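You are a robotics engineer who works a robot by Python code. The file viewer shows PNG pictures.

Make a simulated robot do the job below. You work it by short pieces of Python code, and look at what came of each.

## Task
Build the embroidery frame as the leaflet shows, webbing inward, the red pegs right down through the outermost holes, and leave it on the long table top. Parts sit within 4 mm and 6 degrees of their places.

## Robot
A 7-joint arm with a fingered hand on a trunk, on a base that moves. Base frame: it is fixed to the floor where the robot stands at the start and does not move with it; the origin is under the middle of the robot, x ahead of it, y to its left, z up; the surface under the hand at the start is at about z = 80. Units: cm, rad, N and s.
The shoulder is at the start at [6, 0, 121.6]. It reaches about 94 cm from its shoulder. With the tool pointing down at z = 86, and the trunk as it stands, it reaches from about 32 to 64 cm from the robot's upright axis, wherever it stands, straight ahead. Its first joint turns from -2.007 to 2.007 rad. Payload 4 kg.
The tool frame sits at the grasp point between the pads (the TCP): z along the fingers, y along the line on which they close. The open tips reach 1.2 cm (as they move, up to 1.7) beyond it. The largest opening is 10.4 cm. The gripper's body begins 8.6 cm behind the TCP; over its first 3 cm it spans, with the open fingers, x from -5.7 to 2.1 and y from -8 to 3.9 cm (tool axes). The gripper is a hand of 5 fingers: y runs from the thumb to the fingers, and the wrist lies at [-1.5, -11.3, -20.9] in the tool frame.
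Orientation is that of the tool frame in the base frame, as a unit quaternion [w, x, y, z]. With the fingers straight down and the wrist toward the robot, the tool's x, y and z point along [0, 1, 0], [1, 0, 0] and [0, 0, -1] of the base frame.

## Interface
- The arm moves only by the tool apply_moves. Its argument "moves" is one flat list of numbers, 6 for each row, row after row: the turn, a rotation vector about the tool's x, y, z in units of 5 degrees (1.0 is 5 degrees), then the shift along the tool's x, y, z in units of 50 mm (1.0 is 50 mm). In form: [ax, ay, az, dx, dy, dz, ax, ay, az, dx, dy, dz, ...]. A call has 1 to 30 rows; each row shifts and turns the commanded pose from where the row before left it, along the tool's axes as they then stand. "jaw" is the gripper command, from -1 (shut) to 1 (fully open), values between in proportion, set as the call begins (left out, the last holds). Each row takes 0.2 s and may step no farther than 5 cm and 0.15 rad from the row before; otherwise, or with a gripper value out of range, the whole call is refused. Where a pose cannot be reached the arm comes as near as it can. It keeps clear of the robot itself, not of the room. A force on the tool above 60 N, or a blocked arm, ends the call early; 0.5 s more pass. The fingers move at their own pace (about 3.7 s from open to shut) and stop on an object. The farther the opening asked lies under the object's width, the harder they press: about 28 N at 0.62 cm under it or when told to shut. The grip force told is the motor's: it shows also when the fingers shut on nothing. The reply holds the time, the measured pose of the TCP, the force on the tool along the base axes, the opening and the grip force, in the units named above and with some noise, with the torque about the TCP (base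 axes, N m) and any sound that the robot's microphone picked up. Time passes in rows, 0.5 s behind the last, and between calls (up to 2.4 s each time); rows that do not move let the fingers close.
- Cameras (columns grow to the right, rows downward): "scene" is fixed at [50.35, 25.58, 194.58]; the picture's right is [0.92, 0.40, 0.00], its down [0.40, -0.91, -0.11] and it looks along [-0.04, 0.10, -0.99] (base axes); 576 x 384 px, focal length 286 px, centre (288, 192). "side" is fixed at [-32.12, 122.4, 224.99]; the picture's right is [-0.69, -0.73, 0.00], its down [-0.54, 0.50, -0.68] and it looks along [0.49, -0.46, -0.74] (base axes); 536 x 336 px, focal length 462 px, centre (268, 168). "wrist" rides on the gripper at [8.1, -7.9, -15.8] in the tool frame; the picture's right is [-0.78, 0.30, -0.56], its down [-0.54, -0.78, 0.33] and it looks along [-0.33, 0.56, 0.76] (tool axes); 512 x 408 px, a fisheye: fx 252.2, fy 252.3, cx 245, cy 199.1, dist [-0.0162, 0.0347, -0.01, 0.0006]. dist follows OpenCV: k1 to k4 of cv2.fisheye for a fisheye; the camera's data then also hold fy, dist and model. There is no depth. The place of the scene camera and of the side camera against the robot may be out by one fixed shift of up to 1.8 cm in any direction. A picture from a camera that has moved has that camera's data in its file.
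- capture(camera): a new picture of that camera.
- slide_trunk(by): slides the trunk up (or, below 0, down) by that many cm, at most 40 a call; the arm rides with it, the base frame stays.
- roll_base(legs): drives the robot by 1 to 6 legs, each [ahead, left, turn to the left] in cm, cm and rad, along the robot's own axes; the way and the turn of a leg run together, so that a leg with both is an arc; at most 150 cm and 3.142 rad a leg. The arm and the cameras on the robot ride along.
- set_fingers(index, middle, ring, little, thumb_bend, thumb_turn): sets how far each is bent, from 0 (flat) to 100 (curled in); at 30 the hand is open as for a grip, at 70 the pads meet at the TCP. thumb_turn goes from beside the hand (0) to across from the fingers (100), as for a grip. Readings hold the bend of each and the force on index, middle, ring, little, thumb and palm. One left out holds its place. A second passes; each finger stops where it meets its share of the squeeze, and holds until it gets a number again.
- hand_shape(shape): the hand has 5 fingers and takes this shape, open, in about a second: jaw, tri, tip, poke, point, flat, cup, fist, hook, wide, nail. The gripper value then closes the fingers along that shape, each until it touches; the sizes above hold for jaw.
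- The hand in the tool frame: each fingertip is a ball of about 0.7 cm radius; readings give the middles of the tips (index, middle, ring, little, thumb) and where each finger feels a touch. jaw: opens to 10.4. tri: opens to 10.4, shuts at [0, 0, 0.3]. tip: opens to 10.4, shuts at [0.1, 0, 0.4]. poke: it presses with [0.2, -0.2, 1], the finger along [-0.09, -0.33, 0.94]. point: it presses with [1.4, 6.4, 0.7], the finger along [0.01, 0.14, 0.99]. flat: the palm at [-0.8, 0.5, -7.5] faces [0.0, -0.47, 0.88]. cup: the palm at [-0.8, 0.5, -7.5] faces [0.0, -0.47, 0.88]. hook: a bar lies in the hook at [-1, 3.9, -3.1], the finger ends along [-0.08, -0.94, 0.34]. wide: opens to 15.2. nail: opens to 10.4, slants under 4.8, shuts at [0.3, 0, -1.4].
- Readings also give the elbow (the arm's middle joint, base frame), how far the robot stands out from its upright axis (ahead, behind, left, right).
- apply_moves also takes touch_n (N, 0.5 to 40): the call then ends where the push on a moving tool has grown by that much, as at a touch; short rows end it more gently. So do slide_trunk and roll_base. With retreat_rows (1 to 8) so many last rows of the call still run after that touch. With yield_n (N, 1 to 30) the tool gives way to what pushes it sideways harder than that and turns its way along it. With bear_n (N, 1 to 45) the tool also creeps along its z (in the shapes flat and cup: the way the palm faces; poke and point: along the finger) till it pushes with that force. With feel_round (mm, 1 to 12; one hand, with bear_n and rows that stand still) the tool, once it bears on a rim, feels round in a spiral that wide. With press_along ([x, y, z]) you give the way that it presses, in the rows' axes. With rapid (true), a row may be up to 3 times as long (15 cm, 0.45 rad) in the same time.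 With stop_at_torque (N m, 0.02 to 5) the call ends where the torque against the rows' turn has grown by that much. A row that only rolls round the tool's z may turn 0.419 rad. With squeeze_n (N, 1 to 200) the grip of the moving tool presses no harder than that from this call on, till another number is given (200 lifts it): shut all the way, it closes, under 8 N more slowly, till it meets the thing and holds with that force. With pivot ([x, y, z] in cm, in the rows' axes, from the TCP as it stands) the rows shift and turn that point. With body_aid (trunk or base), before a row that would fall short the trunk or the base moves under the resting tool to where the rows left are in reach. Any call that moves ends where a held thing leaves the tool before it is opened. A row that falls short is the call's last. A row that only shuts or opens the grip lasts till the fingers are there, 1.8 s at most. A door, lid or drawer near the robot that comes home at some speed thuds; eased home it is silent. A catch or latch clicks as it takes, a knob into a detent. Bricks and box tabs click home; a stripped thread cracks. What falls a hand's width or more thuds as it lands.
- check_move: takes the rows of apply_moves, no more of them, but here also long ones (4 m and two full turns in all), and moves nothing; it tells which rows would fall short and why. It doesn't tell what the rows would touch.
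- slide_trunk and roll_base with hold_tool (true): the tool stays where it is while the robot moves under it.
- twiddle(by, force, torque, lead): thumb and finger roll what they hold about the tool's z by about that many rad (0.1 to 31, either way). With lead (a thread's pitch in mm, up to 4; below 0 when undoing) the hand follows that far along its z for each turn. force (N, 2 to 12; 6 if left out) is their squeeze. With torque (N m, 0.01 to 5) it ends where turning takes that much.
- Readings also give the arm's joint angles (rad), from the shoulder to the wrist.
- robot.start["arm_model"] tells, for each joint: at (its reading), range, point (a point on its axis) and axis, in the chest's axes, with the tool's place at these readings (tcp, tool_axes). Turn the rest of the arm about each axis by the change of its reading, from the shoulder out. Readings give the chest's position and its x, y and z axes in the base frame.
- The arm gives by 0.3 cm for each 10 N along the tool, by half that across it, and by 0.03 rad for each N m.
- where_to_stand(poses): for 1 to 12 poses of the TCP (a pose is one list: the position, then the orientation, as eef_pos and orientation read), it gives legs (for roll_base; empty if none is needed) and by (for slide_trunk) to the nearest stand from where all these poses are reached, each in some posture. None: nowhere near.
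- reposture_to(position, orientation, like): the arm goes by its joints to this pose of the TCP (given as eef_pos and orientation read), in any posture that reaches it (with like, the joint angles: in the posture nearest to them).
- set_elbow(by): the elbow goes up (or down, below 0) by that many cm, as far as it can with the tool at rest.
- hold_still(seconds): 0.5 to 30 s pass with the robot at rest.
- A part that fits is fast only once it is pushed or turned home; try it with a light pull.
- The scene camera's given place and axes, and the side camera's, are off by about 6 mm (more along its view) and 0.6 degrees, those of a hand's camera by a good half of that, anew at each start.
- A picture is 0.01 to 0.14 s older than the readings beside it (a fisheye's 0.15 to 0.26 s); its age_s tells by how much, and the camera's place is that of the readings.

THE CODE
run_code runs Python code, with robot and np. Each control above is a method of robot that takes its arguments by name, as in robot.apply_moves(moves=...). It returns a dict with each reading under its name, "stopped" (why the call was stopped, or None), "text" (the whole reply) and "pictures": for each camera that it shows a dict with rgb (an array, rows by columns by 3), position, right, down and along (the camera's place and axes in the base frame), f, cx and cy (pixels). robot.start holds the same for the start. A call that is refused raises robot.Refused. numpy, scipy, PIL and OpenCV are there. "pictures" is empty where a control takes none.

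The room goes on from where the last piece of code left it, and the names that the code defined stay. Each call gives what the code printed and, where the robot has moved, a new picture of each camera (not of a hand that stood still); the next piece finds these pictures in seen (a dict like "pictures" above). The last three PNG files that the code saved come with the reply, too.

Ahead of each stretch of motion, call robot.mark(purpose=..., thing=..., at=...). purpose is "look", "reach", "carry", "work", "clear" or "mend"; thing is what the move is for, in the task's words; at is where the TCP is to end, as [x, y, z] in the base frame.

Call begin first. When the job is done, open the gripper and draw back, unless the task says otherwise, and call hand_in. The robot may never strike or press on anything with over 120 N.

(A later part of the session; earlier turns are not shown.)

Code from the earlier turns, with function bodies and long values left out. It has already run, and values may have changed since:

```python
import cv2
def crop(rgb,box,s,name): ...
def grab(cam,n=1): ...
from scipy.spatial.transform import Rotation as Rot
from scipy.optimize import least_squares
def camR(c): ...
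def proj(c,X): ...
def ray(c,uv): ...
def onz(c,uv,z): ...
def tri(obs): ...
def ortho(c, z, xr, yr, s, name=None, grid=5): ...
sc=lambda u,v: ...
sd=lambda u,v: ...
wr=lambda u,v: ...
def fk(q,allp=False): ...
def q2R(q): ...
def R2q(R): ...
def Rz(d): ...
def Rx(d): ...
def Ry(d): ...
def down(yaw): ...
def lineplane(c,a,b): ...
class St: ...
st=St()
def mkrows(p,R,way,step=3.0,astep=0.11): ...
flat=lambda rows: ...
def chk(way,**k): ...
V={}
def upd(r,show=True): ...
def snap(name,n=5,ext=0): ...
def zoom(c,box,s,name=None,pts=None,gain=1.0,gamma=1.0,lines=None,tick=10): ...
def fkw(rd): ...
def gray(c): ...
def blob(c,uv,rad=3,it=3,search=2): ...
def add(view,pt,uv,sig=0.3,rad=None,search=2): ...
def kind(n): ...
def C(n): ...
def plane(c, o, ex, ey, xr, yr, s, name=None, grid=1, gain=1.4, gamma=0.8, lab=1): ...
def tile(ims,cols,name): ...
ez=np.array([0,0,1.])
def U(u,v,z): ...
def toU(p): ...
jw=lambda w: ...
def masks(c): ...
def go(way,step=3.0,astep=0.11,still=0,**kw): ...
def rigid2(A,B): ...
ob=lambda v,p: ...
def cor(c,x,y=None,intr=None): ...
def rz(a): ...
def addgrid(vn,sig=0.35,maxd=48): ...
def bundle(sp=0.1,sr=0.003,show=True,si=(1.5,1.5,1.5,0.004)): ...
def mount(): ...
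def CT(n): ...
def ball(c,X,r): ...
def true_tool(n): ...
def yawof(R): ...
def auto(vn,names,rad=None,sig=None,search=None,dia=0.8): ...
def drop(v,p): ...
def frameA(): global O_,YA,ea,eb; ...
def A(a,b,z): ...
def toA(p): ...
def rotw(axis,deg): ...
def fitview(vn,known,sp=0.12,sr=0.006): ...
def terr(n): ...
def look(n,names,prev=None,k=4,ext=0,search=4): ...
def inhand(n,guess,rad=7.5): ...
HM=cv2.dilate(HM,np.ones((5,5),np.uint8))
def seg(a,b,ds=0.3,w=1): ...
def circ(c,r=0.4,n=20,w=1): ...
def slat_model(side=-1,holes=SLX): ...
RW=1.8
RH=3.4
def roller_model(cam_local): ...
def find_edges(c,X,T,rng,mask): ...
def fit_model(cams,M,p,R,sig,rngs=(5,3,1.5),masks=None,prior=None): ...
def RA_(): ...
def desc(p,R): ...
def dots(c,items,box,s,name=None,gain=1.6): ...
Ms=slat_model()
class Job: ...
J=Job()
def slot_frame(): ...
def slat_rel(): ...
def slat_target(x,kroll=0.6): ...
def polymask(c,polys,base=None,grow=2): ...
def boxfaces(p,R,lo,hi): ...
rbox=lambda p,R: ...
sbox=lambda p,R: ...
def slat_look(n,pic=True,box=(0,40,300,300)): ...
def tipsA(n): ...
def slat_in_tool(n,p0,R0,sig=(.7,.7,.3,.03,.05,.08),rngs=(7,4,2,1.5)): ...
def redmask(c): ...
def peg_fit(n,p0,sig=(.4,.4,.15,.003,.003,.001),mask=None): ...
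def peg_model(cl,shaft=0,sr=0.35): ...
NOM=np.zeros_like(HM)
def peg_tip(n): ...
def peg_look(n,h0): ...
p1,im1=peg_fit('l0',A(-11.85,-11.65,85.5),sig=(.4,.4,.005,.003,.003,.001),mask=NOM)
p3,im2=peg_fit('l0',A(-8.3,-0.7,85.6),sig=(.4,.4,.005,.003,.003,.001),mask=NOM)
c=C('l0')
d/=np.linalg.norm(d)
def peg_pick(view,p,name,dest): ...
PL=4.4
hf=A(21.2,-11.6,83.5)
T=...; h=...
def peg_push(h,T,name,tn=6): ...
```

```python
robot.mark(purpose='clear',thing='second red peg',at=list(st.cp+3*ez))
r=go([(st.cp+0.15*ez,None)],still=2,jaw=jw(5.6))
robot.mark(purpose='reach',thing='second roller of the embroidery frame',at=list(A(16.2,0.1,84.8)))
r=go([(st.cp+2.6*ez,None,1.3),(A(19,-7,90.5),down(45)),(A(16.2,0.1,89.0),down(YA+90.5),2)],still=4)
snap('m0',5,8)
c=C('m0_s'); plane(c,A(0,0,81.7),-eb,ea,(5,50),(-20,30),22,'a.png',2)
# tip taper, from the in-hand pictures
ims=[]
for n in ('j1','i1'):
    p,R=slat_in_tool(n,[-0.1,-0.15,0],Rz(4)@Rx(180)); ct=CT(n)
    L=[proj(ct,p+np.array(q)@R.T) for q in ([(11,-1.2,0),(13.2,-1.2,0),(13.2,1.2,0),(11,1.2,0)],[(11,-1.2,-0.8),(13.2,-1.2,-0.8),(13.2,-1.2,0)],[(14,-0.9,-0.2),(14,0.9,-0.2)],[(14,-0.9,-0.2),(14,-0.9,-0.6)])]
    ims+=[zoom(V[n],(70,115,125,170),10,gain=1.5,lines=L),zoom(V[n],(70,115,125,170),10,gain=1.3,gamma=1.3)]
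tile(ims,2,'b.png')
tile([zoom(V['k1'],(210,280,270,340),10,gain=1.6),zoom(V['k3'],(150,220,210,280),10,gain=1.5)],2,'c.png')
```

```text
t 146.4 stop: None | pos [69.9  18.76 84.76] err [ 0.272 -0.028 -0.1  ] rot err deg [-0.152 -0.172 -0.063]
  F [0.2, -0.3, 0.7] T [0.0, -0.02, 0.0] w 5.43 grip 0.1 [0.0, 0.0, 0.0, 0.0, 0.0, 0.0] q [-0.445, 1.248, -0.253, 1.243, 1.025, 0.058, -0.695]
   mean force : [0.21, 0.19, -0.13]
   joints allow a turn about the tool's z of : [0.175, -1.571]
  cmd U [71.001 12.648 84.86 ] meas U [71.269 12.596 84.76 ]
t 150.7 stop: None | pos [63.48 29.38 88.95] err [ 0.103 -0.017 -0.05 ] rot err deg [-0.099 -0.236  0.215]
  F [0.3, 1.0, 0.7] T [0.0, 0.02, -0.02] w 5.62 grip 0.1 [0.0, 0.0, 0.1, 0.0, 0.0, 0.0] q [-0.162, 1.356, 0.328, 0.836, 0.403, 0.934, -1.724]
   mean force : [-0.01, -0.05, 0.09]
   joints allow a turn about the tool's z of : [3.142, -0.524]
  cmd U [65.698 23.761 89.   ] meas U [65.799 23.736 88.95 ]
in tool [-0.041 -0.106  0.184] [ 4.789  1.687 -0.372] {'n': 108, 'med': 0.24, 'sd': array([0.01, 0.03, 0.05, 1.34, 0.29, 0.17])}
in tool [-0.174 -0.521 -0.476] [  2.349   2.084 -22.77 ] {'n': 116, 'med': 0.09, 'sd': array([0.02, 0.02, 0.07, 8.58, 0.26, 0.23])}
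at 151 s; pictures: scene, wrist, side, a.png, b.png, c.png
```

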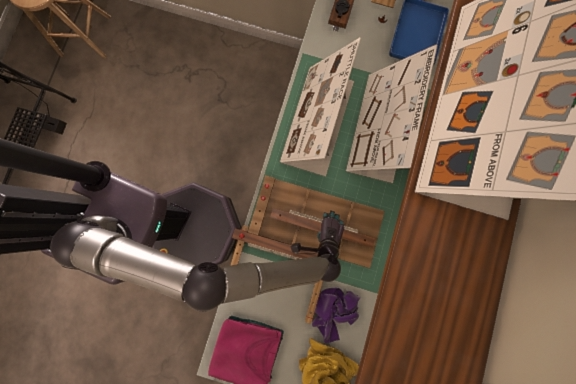

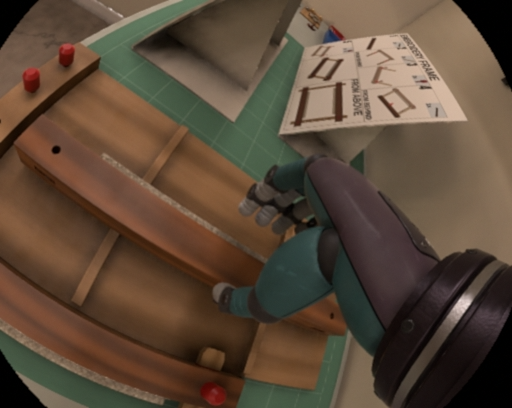

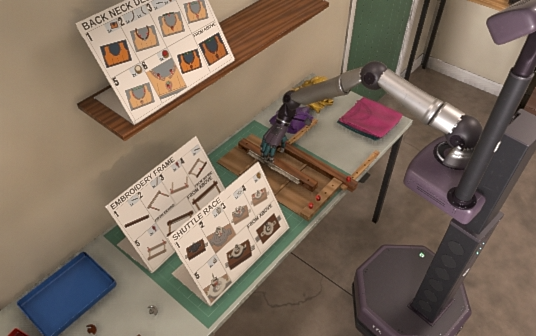

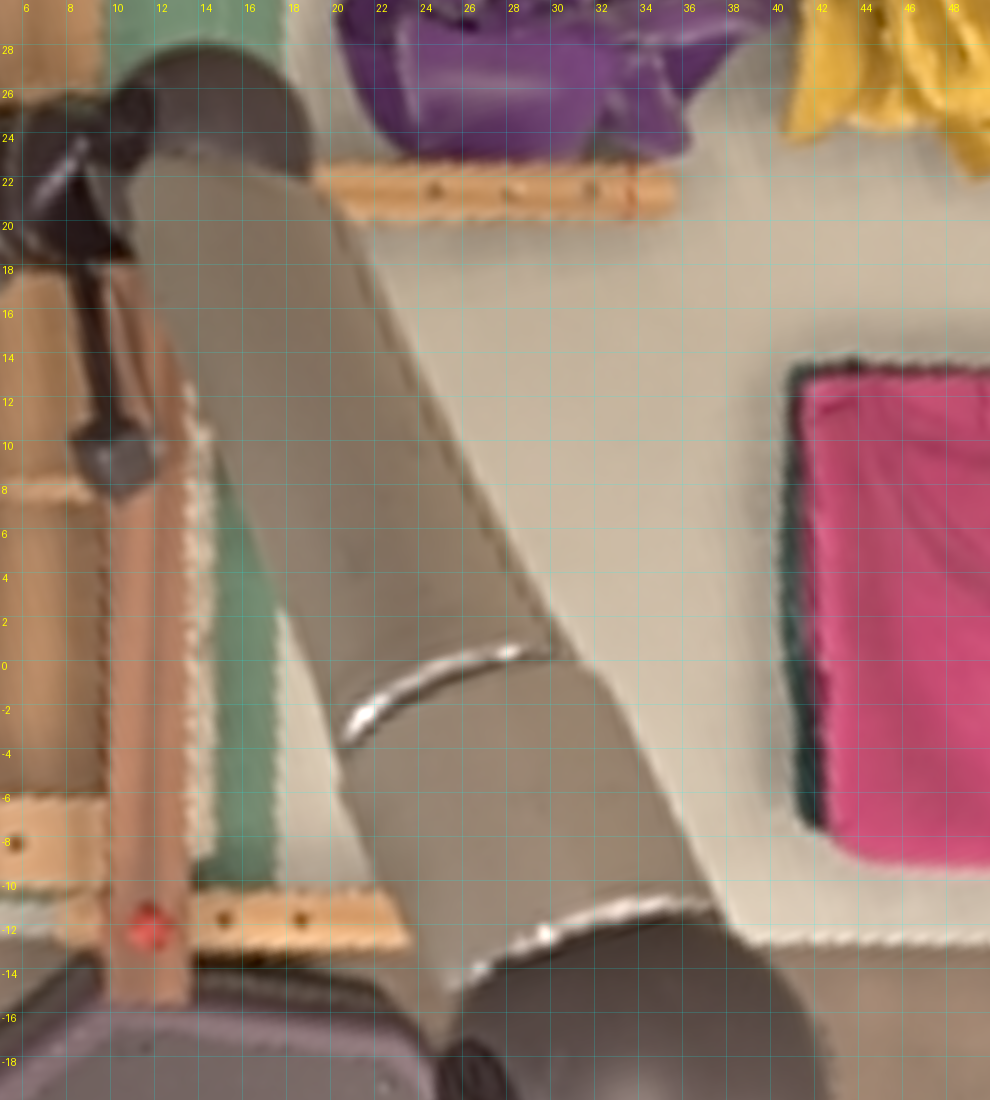

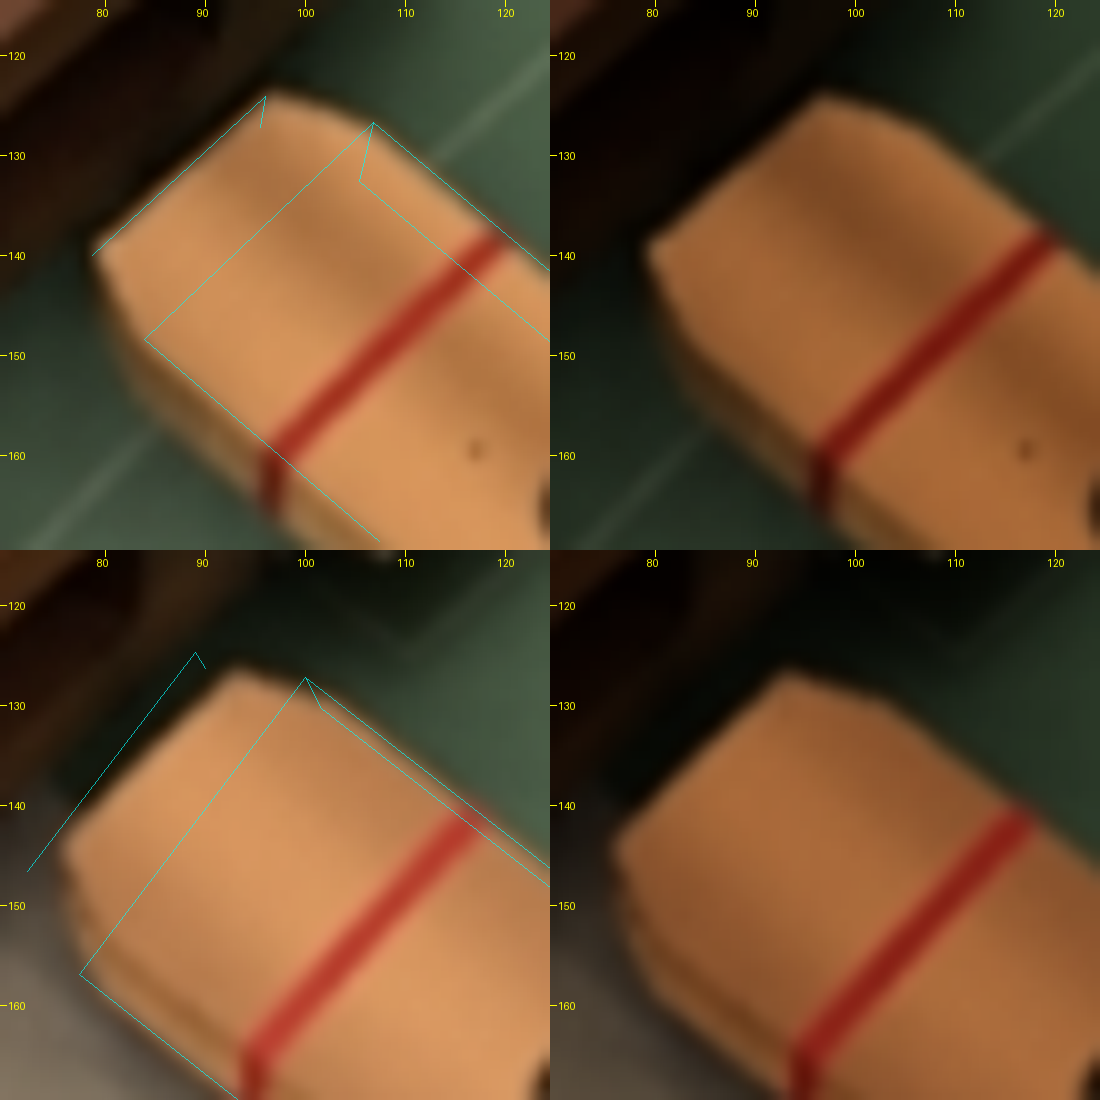

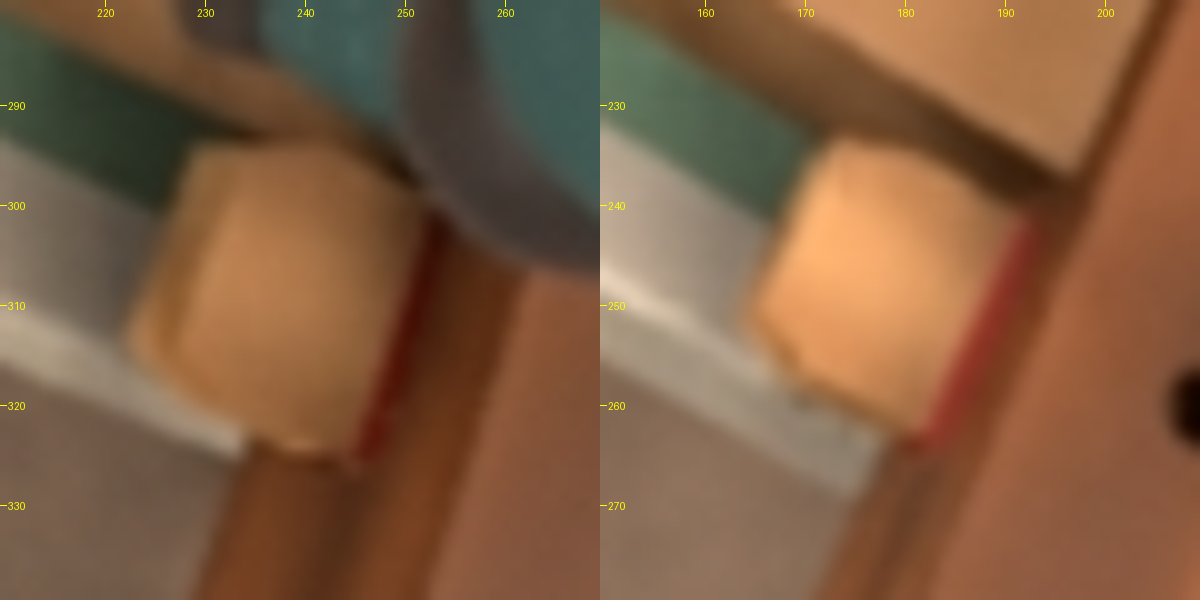

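```python
def fit_U(n,end,hm=HM):
    c=C(n); pr=A(4.7,-11.65,83.5); Rr=RA_()@Rz(180.2)
    Mr=roller_model(Rr.T@(c['position']-pr)); pm=hm|cv2.dilate(redmask(c).astype(np.uint8),np.ones((7,7),np.uint8))
    pr,Rr,i1=fit_model([c],Mr,pr,Rr,[.4,.4,.2,.005,.005,.02],rngs=(5,3,2,1.5),masks=[pm])
    p,R=pr+Rr@[16.5*end,0,-1.3],Rr@Rz(-90); Rs=R@Ry(-1.3); ps=p-Rs@[10,0,0]
    ps,Rs,i2=fit_model([c],Ms,ps,Rs,[.1,.3,.3,.01,.03,.03],rngs=(3,2,1.5),masks=[polymask(c,rbox(pr,Rr),hm)])
    print(n,'roller',desc(pr,Rr),i1['sd']); print('   slat',desc(ps,Rs),i2['n'],i2['sd'],'root',R.T@(ps+Rs@[10,0,0]-p),'free tip',R.T@(ps+Rs@[-14,0,0]-p),toA(ps+Rs@[-14,0,0]))
    return dots(c,[(Mr,pr,Rr),(Ms,ps,Rs)],(160,200,380,380),3)
tile([fit_U('k0',1),fit_U('k2',1),fit_U('k3',1),fit_U('l1',-1)],2,'a.png')
for vs,vd in (('l0_s','m0_d'),):
    for a in (-11.8,21.3):
        for k in (3.5,7,13,16.5,20):
            X0=A(a,-11.6-k,82.18-k*0.023)
            try:
                u1=blob(V[vs],proj(C(vs),X0),2,search=1); dd=vd if a<0 else 'l0_d'; u2=blob(V[dd],proj(C(dd),X0),2,search=1); X,res=tri([(C(vs),u1),(C(dd),u2)]); print(a,k,toA(X),res)
            except Exception as e: print(e)
```

```text
k0 roller p [  4.572 -11.507  83.456] ypr [-179.555   -0.036   -0.034] [0.01 0.03 0.05 0.26 0.14 0.1 ]
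   slat p [-12.012 -21.022  82.493] ypr [90.303 -2.224 -0.098] 179 [0.21 0.03 0.18 0.61 0.39 0.12] root [0.606 0.132 0.714] free tip [-23.376   0.191  -0.203] [-11.938 -35.011  81.95 ]
k2 roller p [  4.813 -11.614  83.623] ypr [-179.689   -0.017   -0.005] [0.01 0.04 0.06 0.26 0.17 0.12]
   slat p [-11.77  -21.296  82.533] ypr [90.162 -1.883 -0.073] 201 [0.21 0.03 0.2  0.59 0.43 0.11] root [0.402 0.109 0.534] free tip [-23.585   0.171  -0.253] [-11.73  -35.289  82.073]
k3 roller p [  4.792 -11.645  83.567] ypr [-179.712   -0.083   -0.047] [0.03 0.03 0.07 0.26 0.17 0.07]
   slat p [-11.712 -21.713  82.151] ypr [89.978 -1.583 -0.046] 85 [0.09 0.04 0.14 0.61 0.68 0.23] root [ 0.01  -0.002  0.136] free tip [-23.981   0.127  -0.507] [-11.718 -35.708  81.764]
l1 roller p [  4.748 -11.682  83.509] ypr [-179.821    0.032    0.078] [0.03 0.05 0.1  0.29 0.24 0.13]
   slat p [ 21.126 -21.626  82.284] ypr [90.501 -1.805 -0.255] 100 [0.1  0.05 0.17 0.69 0.88 0.28] root [0.001 0.21  0.381] free tip [-23.986   0.076  -0.407] [ 21.248 -35.618  81.843]
-11.8 3.5 [-11.593 -15.045  81.612] [array([ 0.6, -0.2]), array([ 0.6, -0. ])]
-11.8 7 [-11.723 -18.615  82.316] [array([-0.,  0.]), array([-0.,  0.])]
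-11.8 13 [-11.806 -24.56   82.106] [array([-0.3,  0.1]), array([-0.3,  0. ])]
-11.8 16.5 [-11.843 -28.063  82.09 ] [array([-0.1,  0. ]), array([-0.1,  0. ])]
-11.8 20 [-12.193 -32.045  81.337] [array([-1. ,  0.4]), array([-0.9,  0.1])]
21.3 3.5 [ 21.693 -15.109  80.845] [array([ 0.6, -0.2]), array([0.5, 0.1])]
21.3 7 [ 21.264 -18.797  82.002] [array([ 0.1, -0. ]), array([0.1, 0. ])]
21.3 13 [ 21.008 -24.174  82.377] [array([-0.1,  0. ]), array([-0.1, -0. ])]
21.3 16.5 [ 21.293 -28.256  81.874] [array([-0.,  0.]), array([-0., -0.])]
21.3 20 [ 21.297 -31.806  81.831] [array([-0.1,  0. ]), array([-0.1, -0. ])]
at 151 s; pictures: a.png
```

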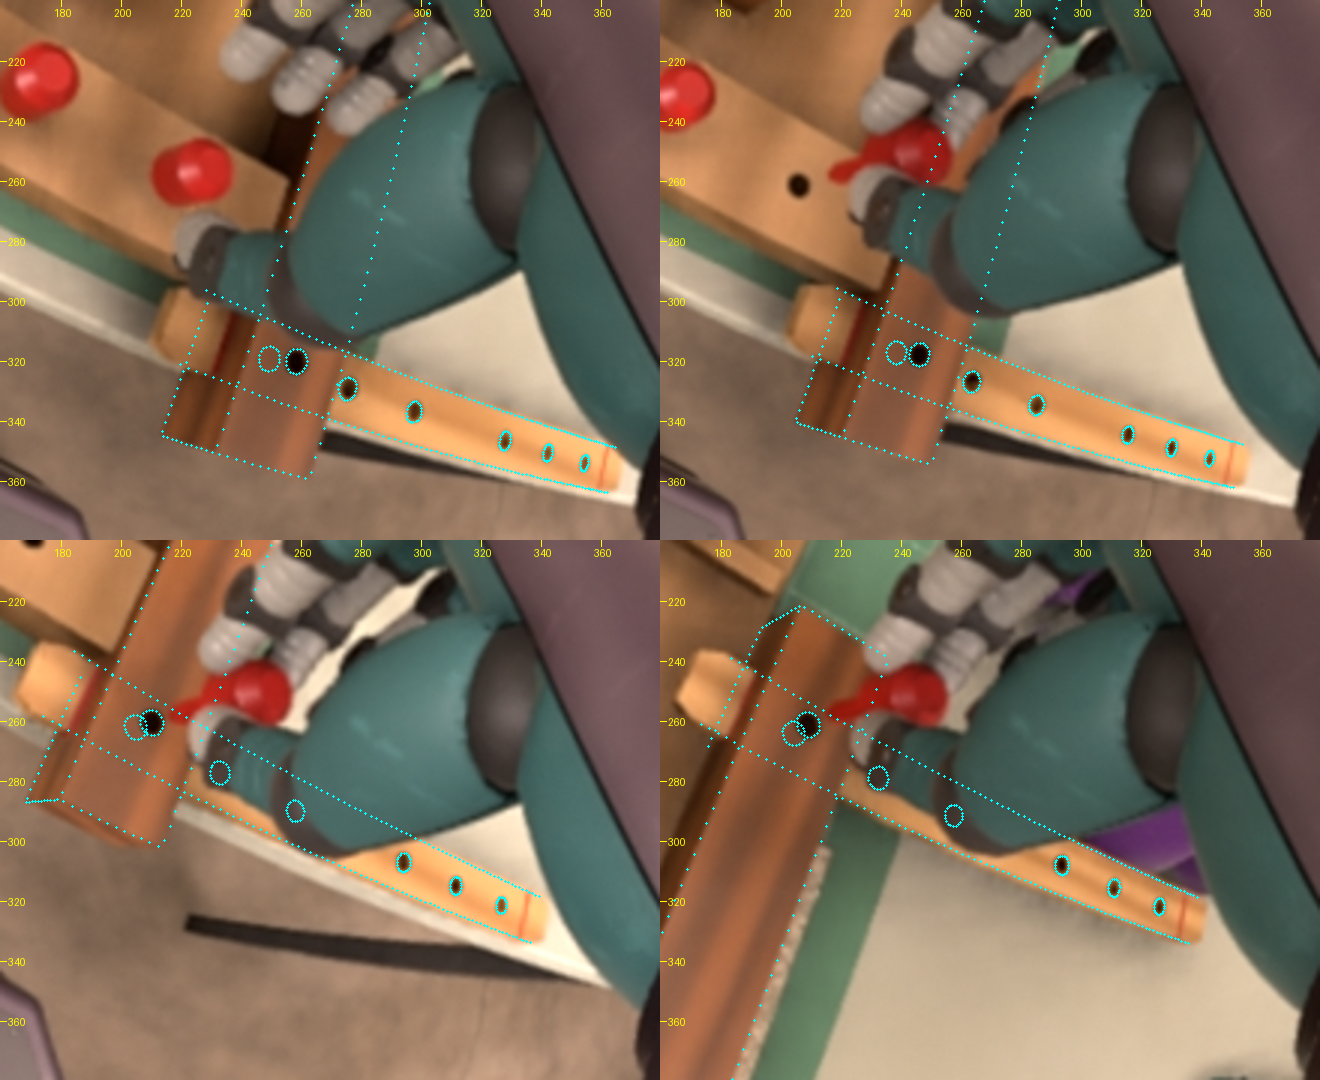

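```python
c=C('m0'); pA=A(16.5,0,85.3); RAq=RA_().copy()
Mr=roller_model(RAq.T@(c['position']-pA)); pA,RAq,inf=fit_model([c],Mr,pA,RAq,[.4,.4,.2,.005,.005,.02],rngs=(5,3,2,1.5)); print(desc(pA,RAq),inf); terr('m0')
tp,tR=true_tool('m0')
tg=st.cp+(pA+RAq@[-0.3,0.15,-0.47])-tp
dyaw=np.degrees(np.arctan2(RAq[1,1],RAq[0,1]))+1.0-yawof(tR); print(dyaw,toA(tg))
robot.mark(purpose='reach',thing='second roller of the embroidery frame',at=list(tg))
r=go([(tg+1.5*ez,rotw(ez,dyaw)@st.cR,1.5),(tg,None,0.75)])
r=go([],still=6,jaw=-1,squeeze_n=24); print(r['fingertips'])
snap('m1',4)
def roller_in_tool(n,p0,R0):
    ct=CT(n); Mr=roller_model(R0.T@(ct['position']-p0)); p,R,inf=fit_model([ct],Mr,np.array(p0,float),R0,[.4,.4,.3,.03,.03,.03],rngs=(6,3,2,1.5))
    print('roller in tool',p,Rot.from_matrix(R@Ry(180)).as_euler('ZYX',degrees=True),inf); return p,R,Mr
rp,rR,Mr=roller_in_tool('m1',np.array([-0.3,-0.15,-0.47]),Rz(1)@Ry(180))
dots(CT('m1'),[(Mr,rp,rR)],(0,70,360,350),3,'a.png')
```

```text
p [16.416 -0.256 85.408] ypr [ 0.073  0.045 -0.004] {'n': 196, 'med': 0.1, 'sd': array([0.03, 0.01, 0.02, 0.23, 0.12, 0.05])}
m0 true [16.328 -0.074 89.018] true-cmd [ 0.128 -0.174  0.018] rot [-0.228 -0.213  0.164]
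0.4088391723696958 [15.987  0.068 84.92 ]
t 152.1 stop: None | pos [63.34 29.3  84.68] err [ 0.17  -0.038 -0.24 ] rot err deg [-0.221 -0.131  0.271]
  F [0.0, 0.2, -0.4] T [0.01, -0.01, 0.02] w 5.62 grip 0.0 [0.0, 0.0, 0.0, 0.0, 0.0, 0.1] q [-0.164, 1.447, 0.335, 0.782, 0.396, 0.916, -1.759]
   joints allow a turn about the tool's z of : [1.396, -0.349]
  cmd U [65.486 23.721 84.92 ] meas U [65.653 23.668 84.68 ]
t 154.6 stop: None | pos [63.38 29.35 84.72] err [ 0.21   0.012 -0.2  ] rot err deg [-0.106 -0.122  0.386]
  F [0.6, -0.3, 0.0] T [0.02, 0.0, 0.11] w 3.28 grip 24.5 [10.2, 7.4, 3.5, 0.0, 21.2, 0.0] q [-0.166, 1.449, 0.335, 0.775, 0.394, 0.922, -1.761]
   mean force : [-0.03, -0.04, 0.17]
   touch : [[0.53, 2.05, 0.24], [-1.1, 1.92, 0.32], [-2.68, 1.79, 0.19], None, [0.1, -1.9, 0.27]]
   joints allow a turn about the tool's z of : [1.396, -0.349]
  cmd U [65.486 23.721 84.92 ] meas U [65.697 23.714 84.72 ]
[[0.49, 2.33, 0.35], [-1.15, 2.47, 0.3], [-2.87, 2.35, -0.01], [-4.21, 2.25, -1.24], [0.08, -2.24, 0.25]]
roller in tool [-0.762 -0.515 -2.07 ] [ 0.545 -2.298  1.037] {'n': 51, 'med': 0.22, 'sd': array([0.08, 0.13, 0.26, 1.21, 0.58, 0.32])}
at 155 s; pictures: scene, wrist, side, a.png
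```

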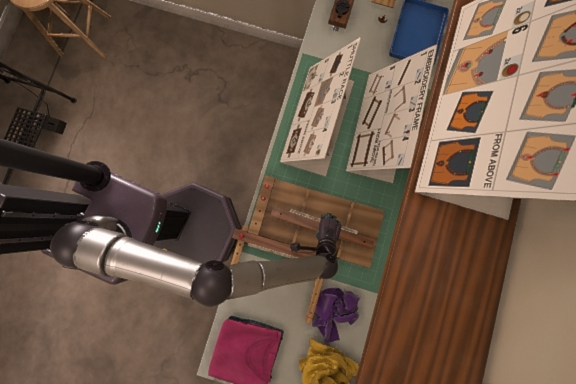

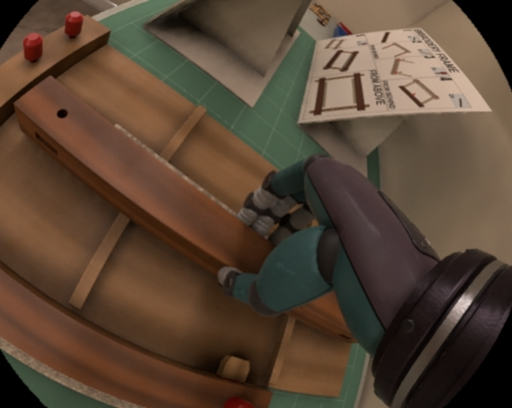

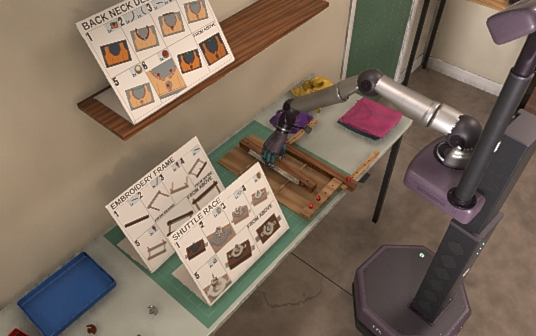

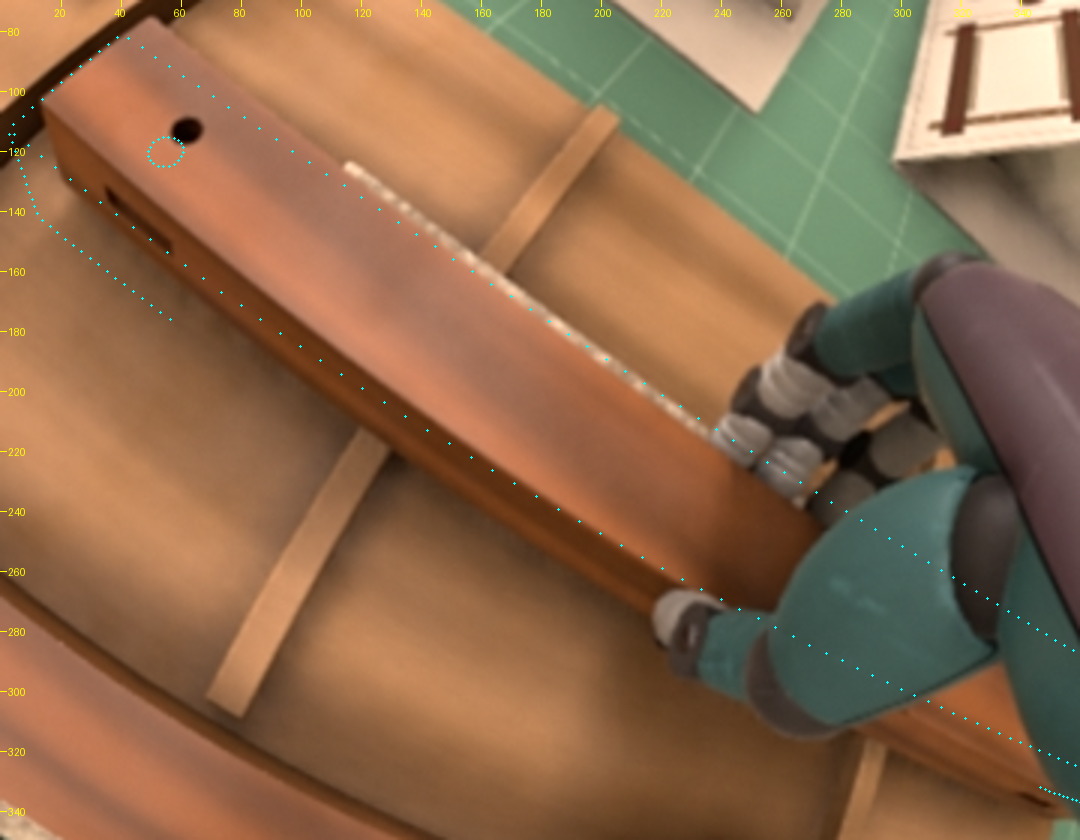

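```python
rp,rR,Mr=roller_in_tool('m1',np.array([-0.3,0,-0.6]),Rz(4)@Ry(180))
yi=Rot.from_matrix(rR@Ry(180)).as_euler('ZYX',degrees=True)[0]
robot.mark(purpose='carry',thing='second roller of the embroidery frame',at=list(A(4.45,-37.7,82.85)))
way=[(st.cp+1.0*ez,None,0.5),(st.cp+5*ez-2*eb,None,1.8),(A(8,-20,91),down(YA+90+yi),3.2),(A(3.4,-36,89),None,3),(A(3.4,-38.1,85.8),None,1.5)]
chk(way+[(A(4.4,-38.1,82.8),None),(A(4.4,-31,82.8),None)])
r=go(way,still=4)
snap('m2',5,8)
rp,rR,Mr=roller_in_tool('m2',rp,rR)
dots(CT('m2'),[(Mr,rp,rR)],(0,0,360,350),3,'a.png')
plane(C('m2_s'),A(0,0,81.7),-eb,ea,(5,50),(-20,30),22,'b.png',2)
```

```text
roller in tool [-0.429 -0.209 -0.944] [ 3.105 -0.196 -8.377] {'n': 131, 'med': 0.19, 'sd': array([0.04, 0.05, 0.1 , 0.45, 0.43, 0.16])}
23 every row is in reach
fingertips at the last pose, as now bent (base frame): [[54.8, -0.7, 82.4], [56.3, -0.4, 82.4], [58.0, -0.2, 82.7], [59.4, 0.0, 83.9], [56.0, -5.2, 82.4]]
t 160.4 stop: None | pos [ 55.67 -10.    85.84] err [0.208 0.106 0.04 ] rot err deg [-0.332 -0.145  0.027]
  F [1.2, -0.4, -3.4] T [0.01, 0.03, -0.04] w 3.2 grip 24.2 [10.5, 8.0, 3.8, 0.0, 21.5, 0.0] q [0.522, 1.265, 0.26, 1.154, 0.311, 1.119, -2.339]
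   mean force : [-0.01, -0.11, -3.36]
   touch : [[0.73, 1.91, 0.29], [-1.07, 1.94, 0.35], [-2.75, 1.9, 0.32], None, [0.0, -1.91, 0.25]]
   joints allow a turn about the tool's z of : [5.585, -1.571]
  cmd U [ 54.37  -14.901  85.8  ] meas U [ 54.587 -14.814  85.84 ]
roller in tool [ 0.103  0.144 -0.053] [ 2.261  2.327 -5.753] {'n': 133, 'med': 0.15, 'sd': array([0.05, 0.02, 0.09, 0.43, 0.34, 0.09])}
at 160 s; pictures: scene, wrist, side, a.png, b.png
```

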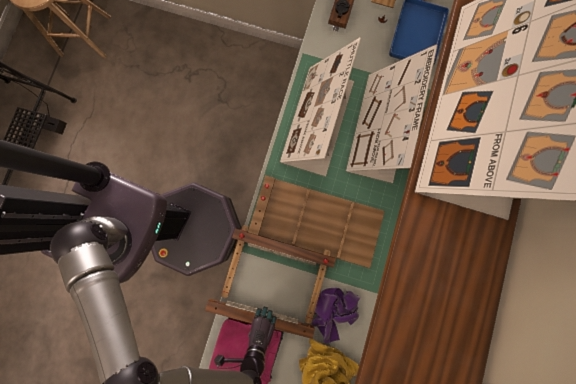

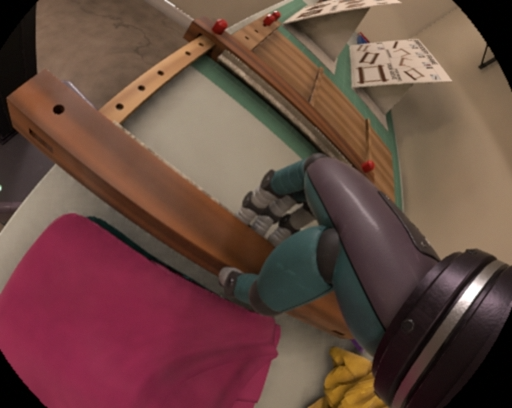

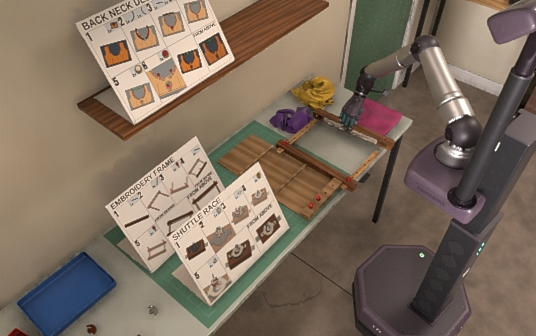

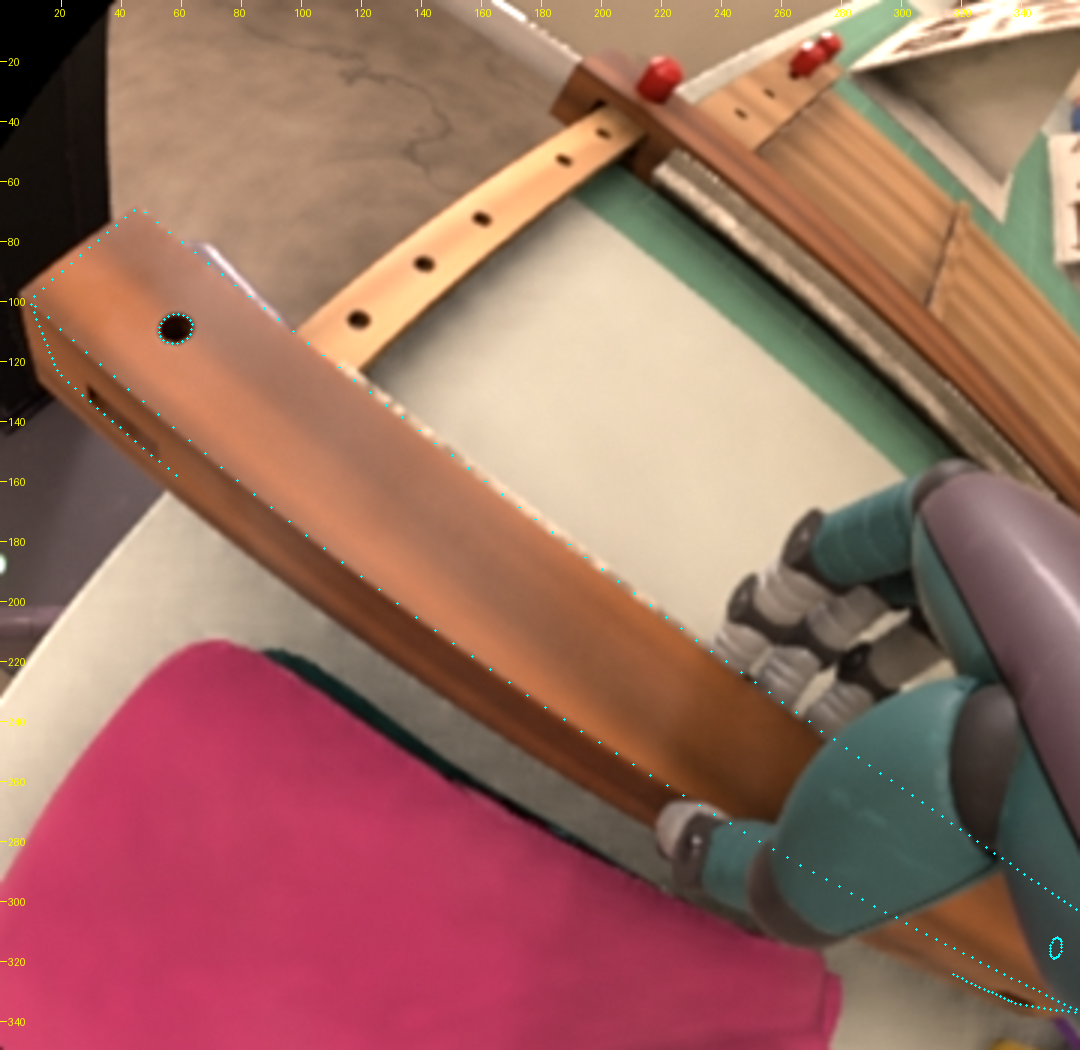

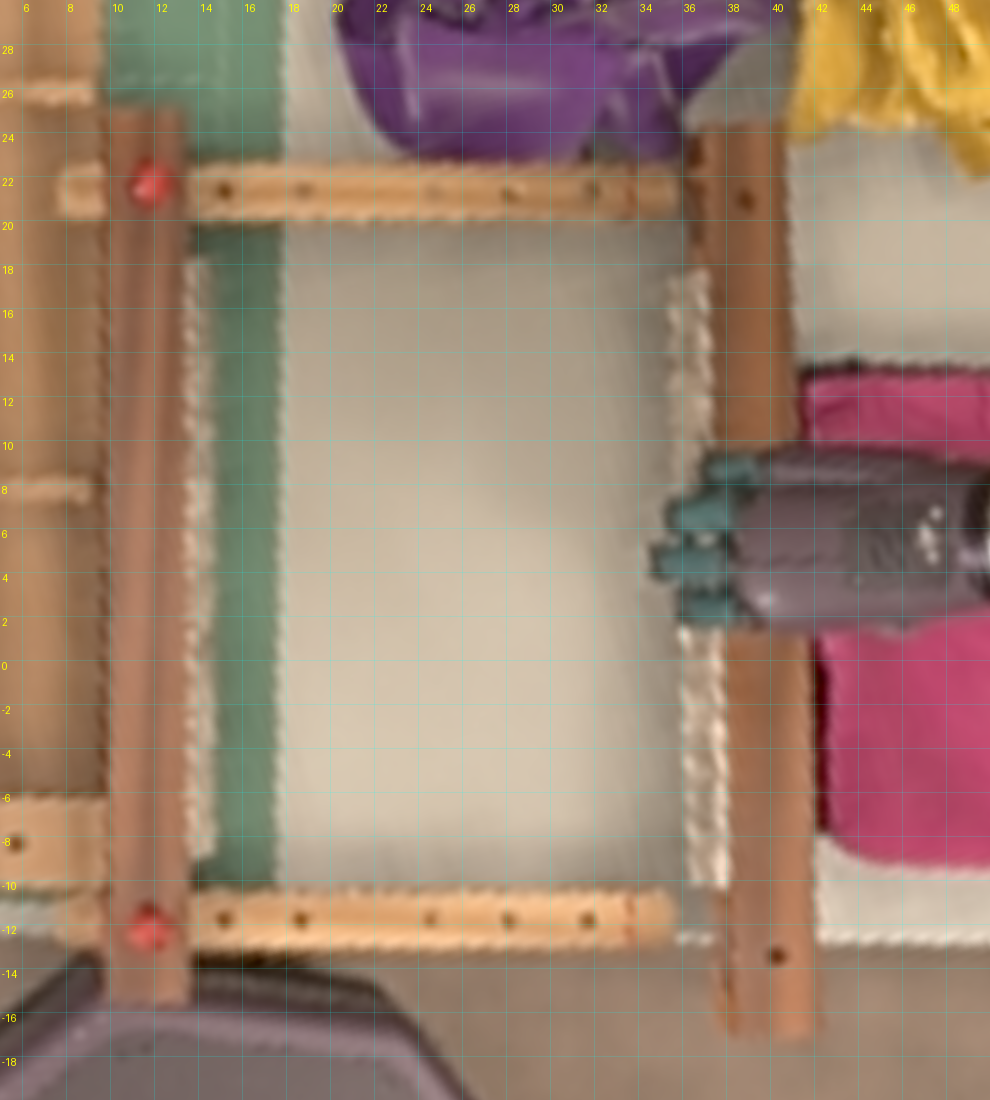

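```python
def pnp(obs,p,R):
    f=lambda x:np.concatenate([(proj(c,p+x[:3]+Rot.from_rotvec(x[3:]).as_matrix()@R@np.array(X,float))-uv)/s for c,X,uv,s in obs])
    s=least_squares(f,np.zeros(6),loss='soft_l1'); print('res',s.fun.round(1)); return p+s.x[:3],Rot.from_rotvec(s.x[3:]).as_matrix()@R
def roller_model2(cl):
    M=roller_model(cl)
    if cl[1]<-3:
        L=[M,seg((-15,-RW,-RH),(15,-RW,-RH),0.5,w=0.7)]
        M=np.vstack(L)
    return M
ct=CT('m2')
rp,rR=pnp([(ct,(-20,1.8,0),(46.3,69.3),1),(ct,(-20,-1.8,0),(6.3,96.7),1),(ct,(-20,-1.8,-3.4),(12.5,126.5),1),(ct,(-16.5,0,0),(58.2,109),.3),(ct,(16.5,-1.8,-1.7),(337,332),.7),(ct,(-16.5,-1.8,-1.7),(40.5,140.5),1)],np.array([-0.3,0,-0.6]),Rz(3)@Ry(180))
print(rp,Rot.from_matrix(rR@Ry(180)).as_euler('ZYX',degrees=True))
def roller_in_tool(n,p0,R0,rngs=(2,1.5,1.5)):
    ct=CT(n); Mr=roller_model2(R0.T@(ct['position']-p0))
    h0=p0+R0@[-16.5,0,0]; h=onz(ct,blob(V[n],proj(ct,h0),7.5,search=9),h0[2]); d=h-h0
    R0=Rz(np.degrees(d[1]/16.5))@R0
    p,R,inf=fit_model([ct],Mr,np.array(p0,float),R0,[.3,.3,.3,.05,.03,.03],rngs=rngs)
    print('roller in tool',p,Rot.from_matrix(R@Ry(180)).as_euler('ZYX',degrees=True),inf); return p,R,Mr
rp,rR,Mr=roller_in_tool('m2',rp,rR)
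dots(ct,[(Mr,rp,rR)],(0,0,360,350),3,'a.png')
tp,tR=true_tool('m2'); print('wrist:',desc(tp+tR@rp,tR@rR))
for s in(-1,1):
    X=tp+tR@(rp+rR@[16.5*s,0,0]); o=[(C(v),blob(V[v],proj(C(v),X),2,search=1)) for v in('m2_s','m2_d')]; Y,res=tri(o); print(toA(X),toA(Y),res,toA(onz(*o[0],X[2])))
c=C('m2')
for k,uv in zip((20,16.5,13,7,3.5),[(119,106),(141,87.5),(160,72.5),(187.5,53),(200.5,44)]): print(k,toA(onz(c,blob(V['m2'],uv,5 if k>10 else 3.5,search=1),82.18-k*0.02)))
```

```text
res [-0.9 -0.2  0.7  0.3 -0.3 -0.4  0.2  0.2  0.1  0.  -0.3 -0.5]
[-0.206 -0.025 -0.281] [1.848 3.411 2.326]
roller in tool [-0.352 -0.13  -0.538] [1.675 3.541 0.615] {'n': 195, 'med': 0.14, 'sd': array([0.02, 0.02, 0.05, 0.26, 0.16, 0.06])}
wrist: p [  4.02  -38.274  86.45 ] ypr [ 1.406  3.428 -1.009]
[-12.446 -38.678  87.437] [-12.677 -38.389  87.335] [array([-0.2,  0.1]), array([-0.2,  0. ])] [-12.605 -38.307  87.437]
[ 20.485 -37.87   85.464] [ 19.788 -37.573  86.327] [array([-1.2,  0.4]), array([-1., -0.])] [ 20.303 -37.6    85.464]
20 [-11.724 -31.51   81.78 ]
16.5 [-11.727 -27.976  81.85 ]
13 [-11.709 -24.466  81.92 ]
7 [-11.678 -18.44   82.04 ]
3.5 [-11.704 -14.854  82.11 ]
at 160 s; pictures: a.png
```

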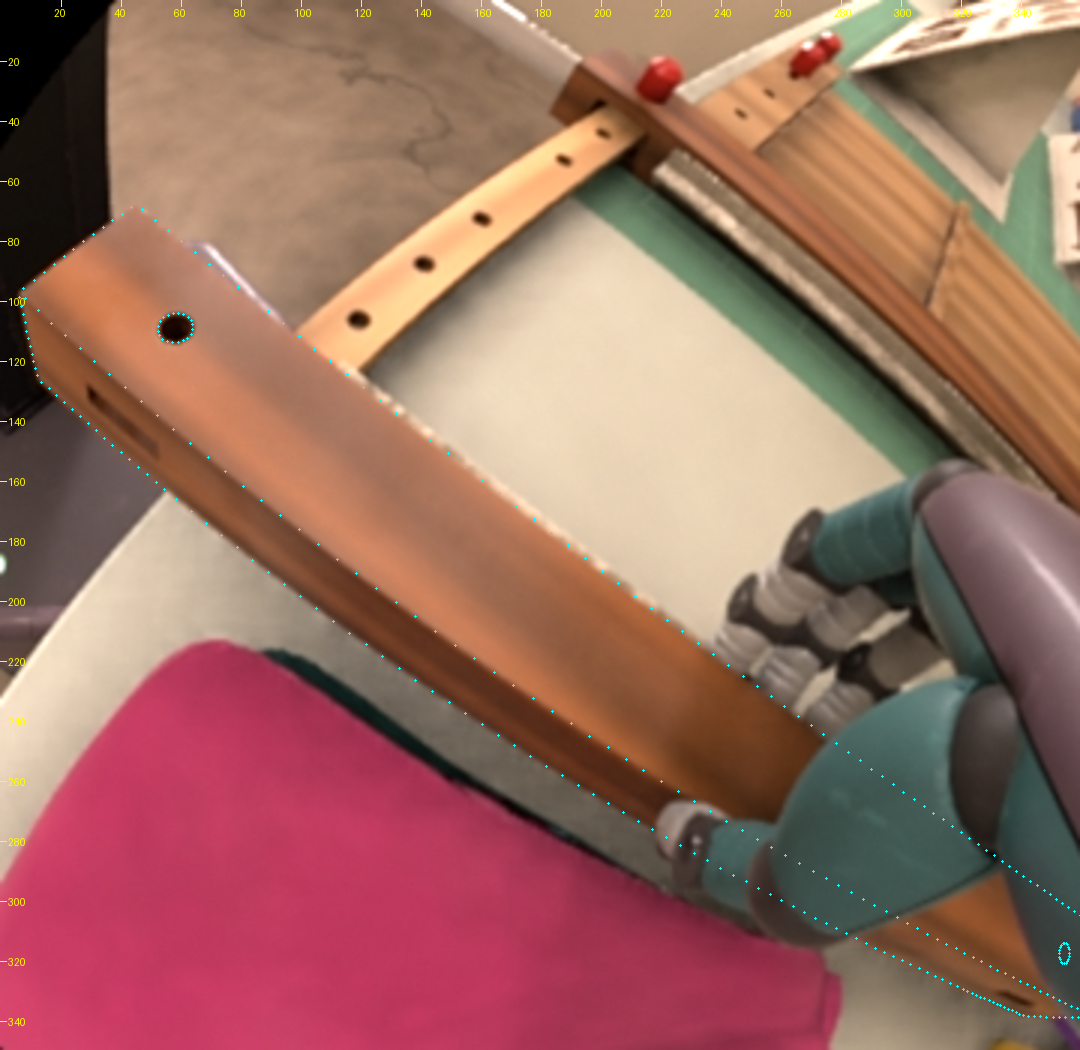

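```python
def roller_now(n):
    tp,tR=true_tool(n); return tp+tR@rp,tR@rR
def roller_target(n,pd,Rd):
    p,R=roller_now(n); tp,tR=true_tool(n); dR=Rd@R.T
    return V[n]['cp']+(pd+dR@(tp-p)-tp),dR@V[n]['cR']
Rd=RA_()@Rz(0.25)@Ry(0.3)@Rx(-0.7)
p1_,R1_=roller_target('m2',A(4.2,-37.9,85.6),Rd); p2_,_=roller_target('m2',A(4.3,-37.9,84.0),Rd); p3_,_=roller_target('m2',A(4.78,-37.75,83.75),Rd)
r=go([(p1_,R1_,0.6,0.025),(p2_,None,0.6),(p3_,None,0.3),(p3_-0.28*ez,None,0.14)],still=4,touch_n=9)
def U_look(n,ext=6,pic=True):
    global rp,rR,Mr
    snap(n,5,ext); rp,rR,Mr=roller_in_tool(n,rp,rR); p,R=roller_now(n); c=C(n); print('  roller2',desc(p,R))
    hs=[]
    for k in (20,16.5,13,7):
        X0=A(J.sa,J.sb-k,82.18-k*J.dr)
        if (R.T@(X0-p))[1]<3.2: continue
        X=toA(onz(c,blob(V[n],proj(c,X0),6 if k>10 else 4.5,search=5),X0[2])); hs.append([X[0],X[1]+k,k])
    hs=np.array(hs); print('  near slat holes (a, root b, k)',hs.round(2).tolist()); J.sa,J.sb=hs[:2,:2].mean(0)
    print('  near slat outer hole - roller hole',np.array([J.sa,J.sb-20])-toA(p+R@[-16.5,0,0])[:2])
    if ext:
        cs=C(n+'_s'); out={}
        for e,a0 in((-1,-11.75),(1,21.3)):
            L=[]
            for k in(3.5,7,13,16.5):
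                X0=A(a0,J.sb-0.1-k,82.18-k*J.dr); X=toA(onz(cs,blob(V[n+'_s'],proj(cs,X0),2,search=1),X0[2])); L.append([X[0],X[1]+k])
            X0=p+R@[16.5*e,0,0]; H=toA(onz(cs,blob(V[n+'_s'],proj(cs,X0),2,search=1),83.5)); m=np.median(L,0)
            print('  scene end',e,'slat',np.round(L,2).tolist(),'roller hole',H[:2],'slat hole - roller hole',m-[0,20]-H[:2])
        if pic: plane(cs,A(0,0,82.1),-eb,ea,(5,45),(-18,28),22,'b.png',2)
    if pic: dots(CT(n),[(Mr,rp,rR)],(0,0,360,360),3,'a.png')
J.sa,J.sb,J.dr=-11.72,-11.5,0.02
U_look('m3')
```

```text
t 163.6 stop: None | pos [56.32 -9.5  83.09] err [ 0.139 -0.024  0.288] rot err deg [-0.099 -0.34   0.16 ]
  F [-1.5, -0.7, 3.3] T [0.01, 0.02, -0.01] w 3.17 grip 24.3 [10.7, 8.2, 3.4, 0.0, 21.8, 0.0] q [0.539, 1.325, 0.29, 1.145, 0.326, 1.04, -2.391]
   mean force : [-1.88, -1.32, 3.41]
   touch : [[0.53, 1.92, 0.42], [-1.03, 1.82, 0.44], [-2.7, 1.83, 0.26], None, [0.03, -1.93, 0.29]]
   joints allow a turn about the tool's z of : [2.443, -1.571]
  cmd U [ 55.142 -14.337  82.802] meas U [ 55.278 -14.372  83.09 ]
roller in tool [-0.262 -0.18  -0.574] [2.996 3.47  0.25 ] {'n': 194, 'med': 0.09, 'sd': array([0.02, 0.02, 0.04, 0.25, 0.15, 0.06])}
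  roller2 p [  4.61  -37.75   83.878] ypr [-0.884 -0.096  0.092]
  near slat holes (a, root b, k) [[-11.93, -11.42, 20.0], [-11.93, -11.36, 16.5], [-11.92, -11.29, 13.0], [-11.91, -11.18, 7.0]]
  near slat outer hole - roller hole [-0.041  6.106]
  scene end -1 slat [[-11.73, -11.64], [-11.74, -11.63], [-11.73, -11.51], [-11.83, -11.59]] roller hole [-11.972 -37.331] slat hole - roller hole [0.236 5.719]
  scene end 1 slat [[21.27, -11.56], [21.24, -11.76], [21.19, -11.75], [21.05, -11.6]] roller hole [ 21.085 -38.003] slat hole - roller hole [0.132 6.325]
at 164 s; pictures: scene, wrist, side, b.png, a.png
```

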